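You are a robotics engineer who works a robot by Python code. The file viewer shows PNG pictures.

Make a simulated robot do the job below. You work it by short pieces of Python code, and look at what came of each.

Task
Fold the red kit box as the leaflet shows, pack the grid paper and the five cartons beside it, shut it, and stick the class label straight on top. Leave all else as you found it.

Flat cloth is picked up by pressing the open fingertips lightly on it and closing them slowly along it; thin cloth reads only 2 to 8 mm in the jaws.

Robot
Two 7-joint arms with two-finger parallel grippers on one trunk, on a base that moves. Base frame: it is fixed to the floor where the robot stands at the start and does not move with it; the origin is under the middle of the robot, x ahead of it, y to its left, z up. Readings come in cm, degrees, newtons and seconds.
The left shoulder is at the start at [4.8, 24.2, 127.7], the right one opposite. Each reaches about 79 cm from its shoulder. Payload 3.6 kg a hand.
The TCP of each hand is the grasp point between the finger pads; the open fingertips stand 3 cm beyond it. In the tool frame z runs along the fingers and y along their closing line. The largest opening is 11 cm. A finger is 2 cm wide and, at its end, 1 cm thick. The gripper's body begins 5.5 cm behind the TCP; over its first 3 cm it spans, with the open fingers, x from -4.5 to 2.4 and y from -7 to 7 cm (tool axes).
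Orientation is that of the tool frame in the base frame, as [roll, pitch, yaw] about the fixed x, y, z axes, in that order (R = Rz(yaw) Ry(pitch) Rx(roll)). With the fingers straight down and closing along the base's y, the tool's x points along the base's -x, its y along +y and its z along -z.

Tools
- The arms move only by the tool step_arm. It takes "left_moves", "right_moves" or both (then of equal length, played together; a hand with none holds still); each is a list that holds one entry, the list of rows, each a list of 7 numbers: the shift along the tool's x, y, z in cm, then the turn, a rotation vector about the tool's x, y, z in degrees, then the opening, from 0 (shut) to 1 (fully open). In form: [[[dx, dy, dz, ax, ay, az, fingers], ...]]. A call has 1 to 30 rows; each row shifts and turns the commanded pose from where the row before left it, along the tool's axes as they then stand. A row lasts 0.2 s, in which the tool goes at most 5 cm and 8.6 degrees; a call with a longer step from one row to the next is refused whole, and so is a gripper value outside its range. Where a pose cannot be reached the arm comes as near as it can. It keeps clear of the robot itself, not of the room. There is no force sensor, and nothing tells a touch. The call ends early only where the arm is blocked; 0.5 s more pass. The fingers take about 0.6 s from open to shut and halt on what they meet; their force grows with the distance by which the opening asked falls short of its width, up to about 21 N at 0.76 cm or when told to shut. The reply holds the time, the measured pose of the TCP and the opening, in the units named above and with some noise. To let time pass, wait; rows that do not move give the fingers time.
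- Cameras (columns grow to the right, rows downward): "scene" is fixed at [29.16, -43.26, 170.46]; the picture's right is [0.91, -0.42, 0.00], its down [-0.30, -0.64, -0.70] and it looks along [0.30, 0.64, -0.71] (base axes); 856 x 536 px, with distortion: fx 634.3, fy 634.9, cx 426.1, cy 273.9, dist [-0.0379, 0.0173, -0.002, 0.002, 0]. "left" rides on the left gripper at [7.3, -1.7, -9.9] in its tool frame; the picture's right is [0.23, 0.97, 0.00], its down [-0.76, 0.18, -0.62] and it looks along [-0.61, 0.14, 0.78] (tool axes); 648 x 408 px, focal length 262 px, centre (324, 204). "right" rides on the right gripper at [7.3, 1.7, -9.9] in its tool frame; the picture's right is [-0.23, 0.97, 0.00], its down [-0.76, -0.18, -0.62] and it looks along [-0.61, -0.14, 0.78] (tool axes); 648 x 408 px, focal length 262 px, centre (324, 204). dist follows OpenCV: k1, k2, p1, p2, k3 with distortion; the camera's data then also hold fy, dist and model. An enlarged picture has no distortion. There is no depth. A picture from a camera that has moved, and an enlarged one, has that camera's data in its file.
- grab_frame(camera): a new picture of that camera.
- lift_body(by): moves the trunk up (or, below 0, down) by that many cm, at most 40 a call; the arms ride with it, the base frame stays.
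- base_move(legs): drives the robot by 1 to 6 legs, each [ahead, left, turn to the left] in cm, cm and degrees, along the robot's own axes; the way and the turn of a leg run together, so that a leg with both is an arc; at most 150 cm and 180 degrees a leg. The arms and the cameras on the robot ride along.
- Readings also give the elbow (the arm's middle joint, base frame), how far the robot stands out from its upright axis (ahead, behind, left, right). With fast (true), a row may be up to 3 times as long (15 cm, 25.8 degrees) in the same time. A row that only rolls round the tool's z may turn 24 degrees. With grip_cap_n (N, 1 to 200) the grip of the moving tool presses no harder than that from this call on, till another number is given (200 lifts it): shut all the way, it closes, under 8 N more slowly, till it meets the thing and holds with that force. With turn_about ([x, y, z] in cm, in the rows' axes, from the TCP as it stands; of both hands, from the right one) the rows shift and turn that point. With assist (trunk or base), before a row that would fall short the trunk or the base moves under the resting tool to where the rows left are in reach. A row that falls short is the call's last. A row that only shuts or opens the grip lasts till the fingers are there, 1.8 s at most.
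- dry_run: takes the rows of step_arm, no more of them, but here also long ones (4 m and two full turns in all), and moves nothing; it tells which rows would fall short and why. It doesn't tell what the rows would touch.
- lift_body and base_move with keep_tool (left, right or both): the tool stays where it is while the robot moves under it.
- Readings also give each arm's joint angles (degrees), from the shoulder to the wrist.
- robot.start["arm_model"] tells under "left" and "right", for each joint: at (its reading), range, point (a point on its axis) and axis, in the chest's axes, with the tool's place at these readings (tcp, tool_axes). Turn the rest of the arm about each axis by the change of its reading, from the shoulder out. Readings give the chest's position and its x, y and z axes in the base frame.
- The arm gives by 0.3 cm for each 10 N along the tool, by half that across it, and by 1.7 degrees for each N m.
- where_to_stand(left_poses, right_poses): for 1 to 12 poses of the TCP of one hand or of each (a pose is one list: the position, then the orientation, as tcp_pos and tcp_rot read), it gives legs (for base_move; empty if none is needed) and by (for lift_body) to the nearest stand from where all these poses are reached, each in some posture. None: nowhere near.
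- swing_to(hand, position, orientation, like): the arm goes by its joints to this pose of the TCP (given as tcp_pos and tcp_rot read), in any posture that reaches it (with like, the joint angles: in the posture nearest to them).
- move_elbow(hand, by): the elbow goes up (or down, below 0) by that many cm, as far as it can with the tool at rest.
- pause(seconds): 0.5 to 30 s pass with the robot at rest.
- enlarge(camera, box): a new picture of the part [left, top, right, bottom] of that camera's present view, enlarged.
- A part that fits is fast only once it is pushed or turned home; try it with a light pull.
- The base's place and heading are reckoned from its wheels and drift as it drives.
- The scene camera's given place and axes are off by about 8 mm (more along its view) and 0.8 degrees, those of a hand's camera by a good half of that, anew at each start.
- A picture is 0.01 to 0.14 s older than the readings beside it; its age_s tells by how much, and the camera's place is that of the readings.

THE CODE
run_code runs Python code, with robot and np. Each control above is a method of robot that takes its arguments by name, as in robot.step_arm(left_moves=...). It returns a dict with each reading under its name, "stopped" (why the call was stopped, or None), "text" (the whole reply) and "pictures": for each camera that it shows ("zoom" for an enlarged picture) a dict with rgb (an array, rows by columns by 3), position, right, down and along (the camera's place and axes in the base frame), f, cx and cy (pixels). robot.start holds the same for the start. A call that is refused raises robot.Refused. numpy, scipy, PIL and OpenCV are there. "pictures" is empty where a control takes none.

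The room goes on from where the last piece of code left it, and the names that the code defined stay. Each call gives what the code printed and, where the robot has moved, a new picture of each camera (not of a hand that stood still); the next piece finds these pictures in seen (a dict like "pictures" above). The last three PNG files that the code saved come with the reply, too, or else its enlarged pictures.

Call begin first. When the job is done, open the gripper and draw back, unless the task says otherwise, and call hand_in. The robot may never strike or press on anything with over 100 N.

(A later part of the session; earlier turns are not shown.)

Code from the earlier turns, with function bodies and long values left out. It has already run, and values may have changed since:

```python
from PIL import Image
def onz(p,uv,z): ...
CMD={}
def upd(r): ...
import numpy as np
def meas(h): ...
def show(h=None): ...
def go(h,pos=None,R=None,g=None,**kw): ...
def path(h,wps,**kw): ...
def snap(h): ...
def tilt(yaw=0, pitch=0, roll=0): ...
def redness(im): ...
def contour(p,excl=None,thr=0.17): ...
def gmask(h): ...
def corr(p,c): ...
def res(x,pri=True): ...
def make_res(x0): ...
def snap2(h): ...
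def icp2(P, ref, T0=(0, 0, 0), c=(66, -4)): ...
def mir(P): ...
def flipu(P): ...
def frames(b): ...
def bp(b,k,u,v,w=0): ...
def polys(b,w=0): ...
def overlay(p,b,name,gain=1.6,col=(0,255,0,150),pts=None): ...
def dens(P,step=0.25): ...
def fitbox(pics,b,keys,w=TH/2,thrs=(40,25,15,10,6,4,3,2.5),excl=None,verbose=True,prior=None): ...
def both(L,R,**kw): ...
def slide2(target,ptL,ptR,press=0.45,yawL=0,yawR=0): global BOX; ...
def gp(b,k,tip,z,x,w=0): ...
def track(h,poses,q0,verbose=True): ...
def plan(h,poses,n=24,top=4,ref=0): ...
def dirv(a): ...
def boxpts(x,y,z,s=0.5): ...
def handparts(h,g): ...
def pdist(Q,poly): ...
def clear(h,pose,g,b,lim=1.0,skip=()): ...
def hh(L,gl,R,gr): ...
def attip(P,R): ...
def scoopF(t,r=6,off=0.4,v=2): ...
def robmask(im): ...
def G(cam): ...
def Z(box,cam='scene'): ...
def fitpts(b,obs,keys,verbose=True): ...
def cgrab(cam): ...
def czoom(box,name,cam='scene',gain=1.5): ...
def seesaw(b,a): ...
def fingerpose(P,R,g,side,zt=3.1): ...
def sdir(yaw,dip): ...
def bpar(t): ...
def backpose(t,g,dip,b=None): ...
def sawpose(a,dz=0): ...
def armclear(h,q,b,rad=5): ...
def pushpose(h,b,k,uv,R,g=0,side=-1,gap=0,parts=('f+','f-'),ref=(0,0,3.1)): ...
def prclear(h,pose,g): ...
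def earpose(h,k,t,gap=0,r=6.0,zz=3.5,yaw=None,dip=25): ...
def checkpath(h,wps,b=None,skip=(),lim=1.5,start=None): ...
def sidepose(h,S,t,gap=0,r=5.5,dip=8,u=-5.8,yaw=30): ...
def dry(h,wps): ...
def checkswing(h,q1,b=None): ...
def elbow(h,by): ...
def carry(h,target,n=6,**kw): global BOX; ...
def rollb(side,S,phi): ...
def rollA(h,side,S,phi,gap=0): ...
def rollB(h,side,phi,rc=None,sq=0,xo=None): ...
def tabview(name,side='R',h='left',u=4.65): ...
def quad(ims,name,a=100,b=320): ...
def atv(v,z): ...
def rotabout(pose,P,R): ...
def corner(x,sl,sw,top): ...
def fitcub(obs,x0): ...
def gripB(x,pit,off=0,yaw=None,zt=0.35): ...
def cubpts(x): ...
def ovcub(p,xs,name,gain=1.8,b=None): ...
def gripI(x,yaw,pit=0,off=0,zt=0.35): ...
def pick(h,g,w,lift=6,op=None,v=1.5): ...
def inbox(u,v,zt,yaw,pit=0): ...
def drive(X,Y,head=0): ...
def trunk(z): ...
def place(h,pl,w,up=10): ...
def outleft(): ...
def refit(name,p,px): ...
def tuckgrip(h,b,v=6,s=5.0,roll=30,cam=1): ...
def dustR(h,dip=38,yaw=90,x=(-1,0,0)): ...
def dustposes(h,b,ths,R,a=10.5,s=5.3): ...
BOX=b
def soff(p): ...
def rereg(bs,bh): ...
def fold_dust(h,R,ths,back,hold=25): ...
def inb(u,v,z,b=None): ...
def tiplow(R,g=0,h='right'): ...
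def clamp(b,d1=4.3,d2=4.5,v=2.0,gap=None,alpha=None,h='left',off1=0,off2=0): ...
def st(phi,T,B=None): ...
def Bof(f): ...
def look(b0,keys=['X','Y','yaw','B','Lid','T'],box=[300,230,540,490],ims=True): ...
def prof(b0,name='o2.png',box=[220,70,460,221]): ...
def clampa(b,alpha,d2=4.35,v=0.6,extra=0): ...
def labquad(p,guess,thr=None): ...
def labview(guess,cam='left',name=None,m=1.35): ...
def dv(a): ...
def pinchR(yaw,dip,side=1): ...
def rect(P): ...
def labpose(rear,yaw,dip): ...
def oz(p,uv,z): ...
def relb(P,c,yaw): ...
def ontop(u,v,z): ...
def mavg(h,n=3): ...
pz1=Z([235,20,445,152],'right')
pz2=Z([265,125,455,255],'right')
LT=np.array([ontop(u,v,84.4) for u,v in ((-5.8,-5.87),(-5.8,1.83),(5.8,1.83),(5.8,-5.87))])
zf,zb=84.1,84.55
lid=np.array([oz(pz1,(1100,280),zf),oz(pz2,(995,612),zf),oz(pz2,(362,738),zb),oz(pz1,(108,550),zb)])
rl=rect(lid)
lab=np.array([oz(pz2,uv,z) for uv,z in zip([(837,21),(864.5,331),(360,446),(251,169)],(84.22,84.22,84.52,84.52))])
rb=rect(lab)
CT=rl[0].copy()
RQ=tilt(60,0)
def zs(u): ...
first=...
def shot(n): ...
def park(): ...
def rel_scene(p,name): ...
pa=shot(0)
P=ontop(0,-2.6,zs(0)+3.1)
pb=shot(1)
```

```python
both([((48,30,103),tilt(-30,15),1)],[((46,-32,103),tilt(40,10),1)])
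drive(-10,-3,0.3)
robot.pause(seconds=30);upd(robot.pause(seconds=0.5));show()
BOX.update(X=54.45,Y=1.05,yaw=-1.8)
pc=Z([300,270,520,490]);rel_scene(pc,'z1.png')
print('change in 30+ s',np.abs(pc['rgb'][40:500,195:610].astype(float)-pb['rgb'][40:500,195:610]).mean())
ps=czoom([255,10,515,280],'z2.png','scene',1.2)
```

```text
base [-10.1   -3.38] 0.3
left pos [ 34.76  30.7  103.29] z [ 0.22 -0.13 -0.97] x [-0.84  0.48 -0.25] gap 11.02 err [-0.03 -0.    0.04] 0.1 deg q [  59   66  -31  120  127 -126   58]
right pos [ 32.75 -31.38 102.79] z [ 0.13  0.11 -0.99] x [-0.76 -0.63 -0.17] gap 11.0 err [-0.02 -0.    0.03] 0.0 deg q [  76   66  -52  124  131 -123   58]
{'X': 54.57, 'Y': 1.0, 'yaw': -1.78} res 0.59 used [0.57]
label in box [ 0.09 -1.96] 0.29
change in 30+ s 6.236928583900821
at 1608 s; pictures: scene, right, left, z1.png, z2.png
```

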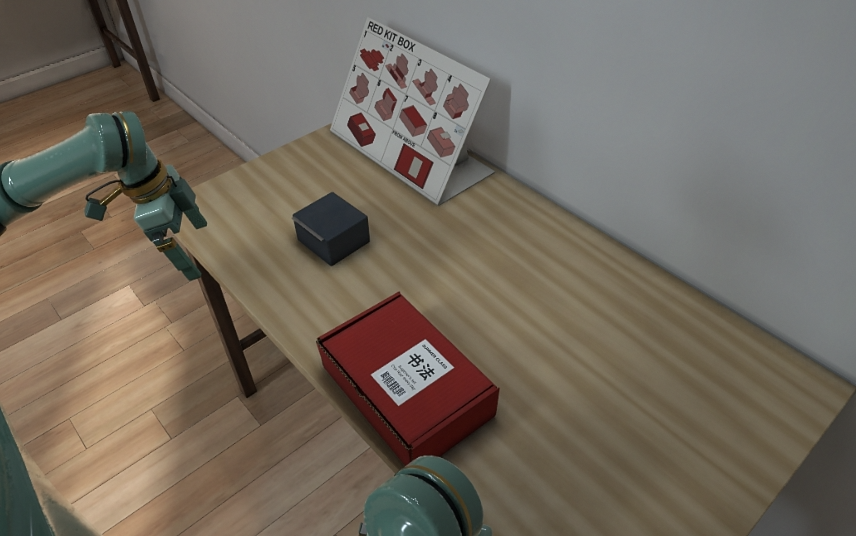

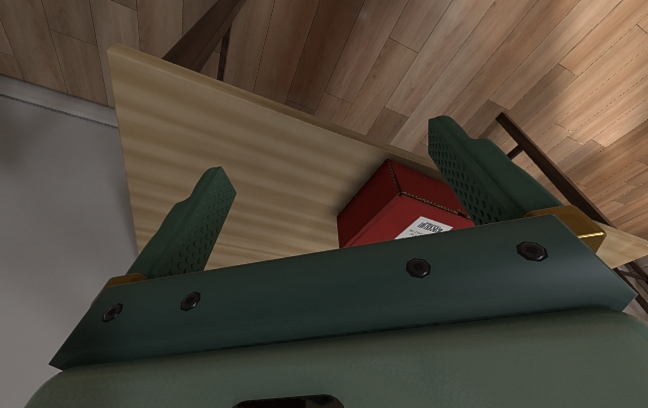

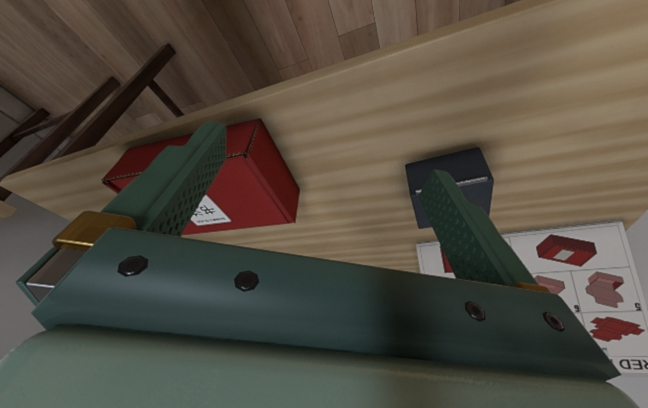

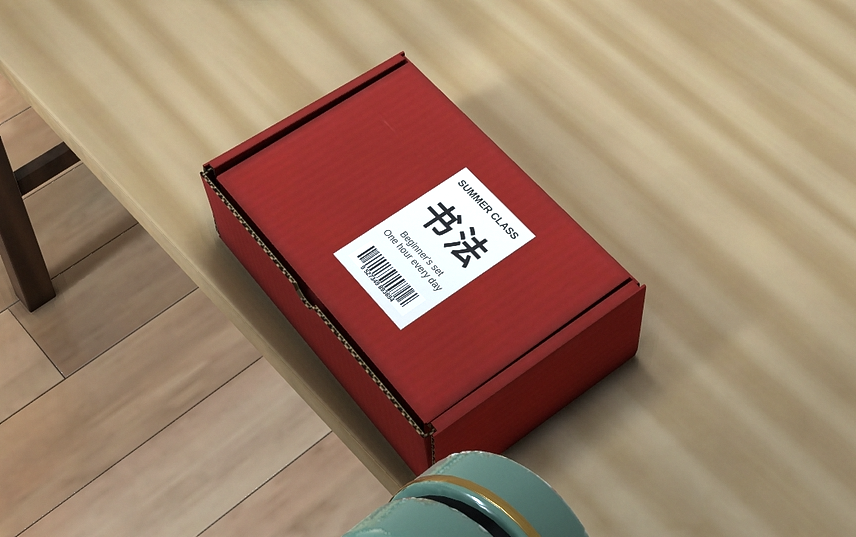

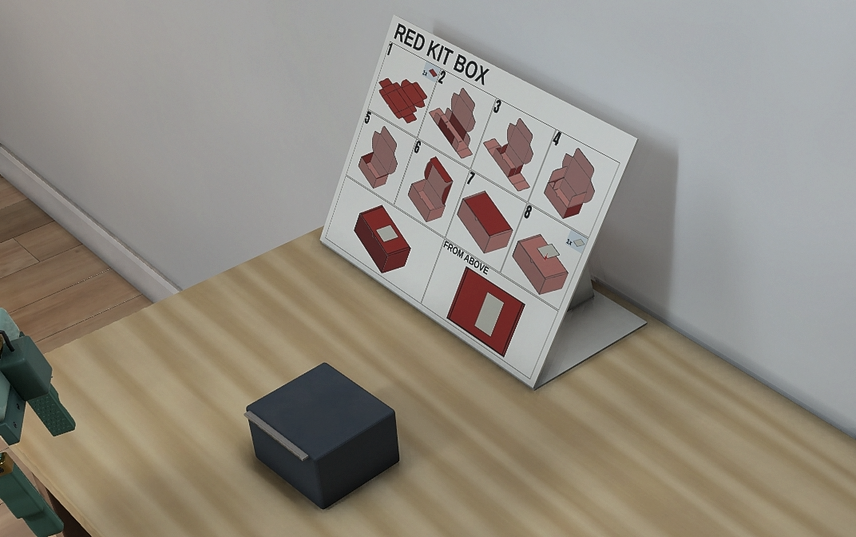

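Request:
hand_in()

```text
Handed in.
```

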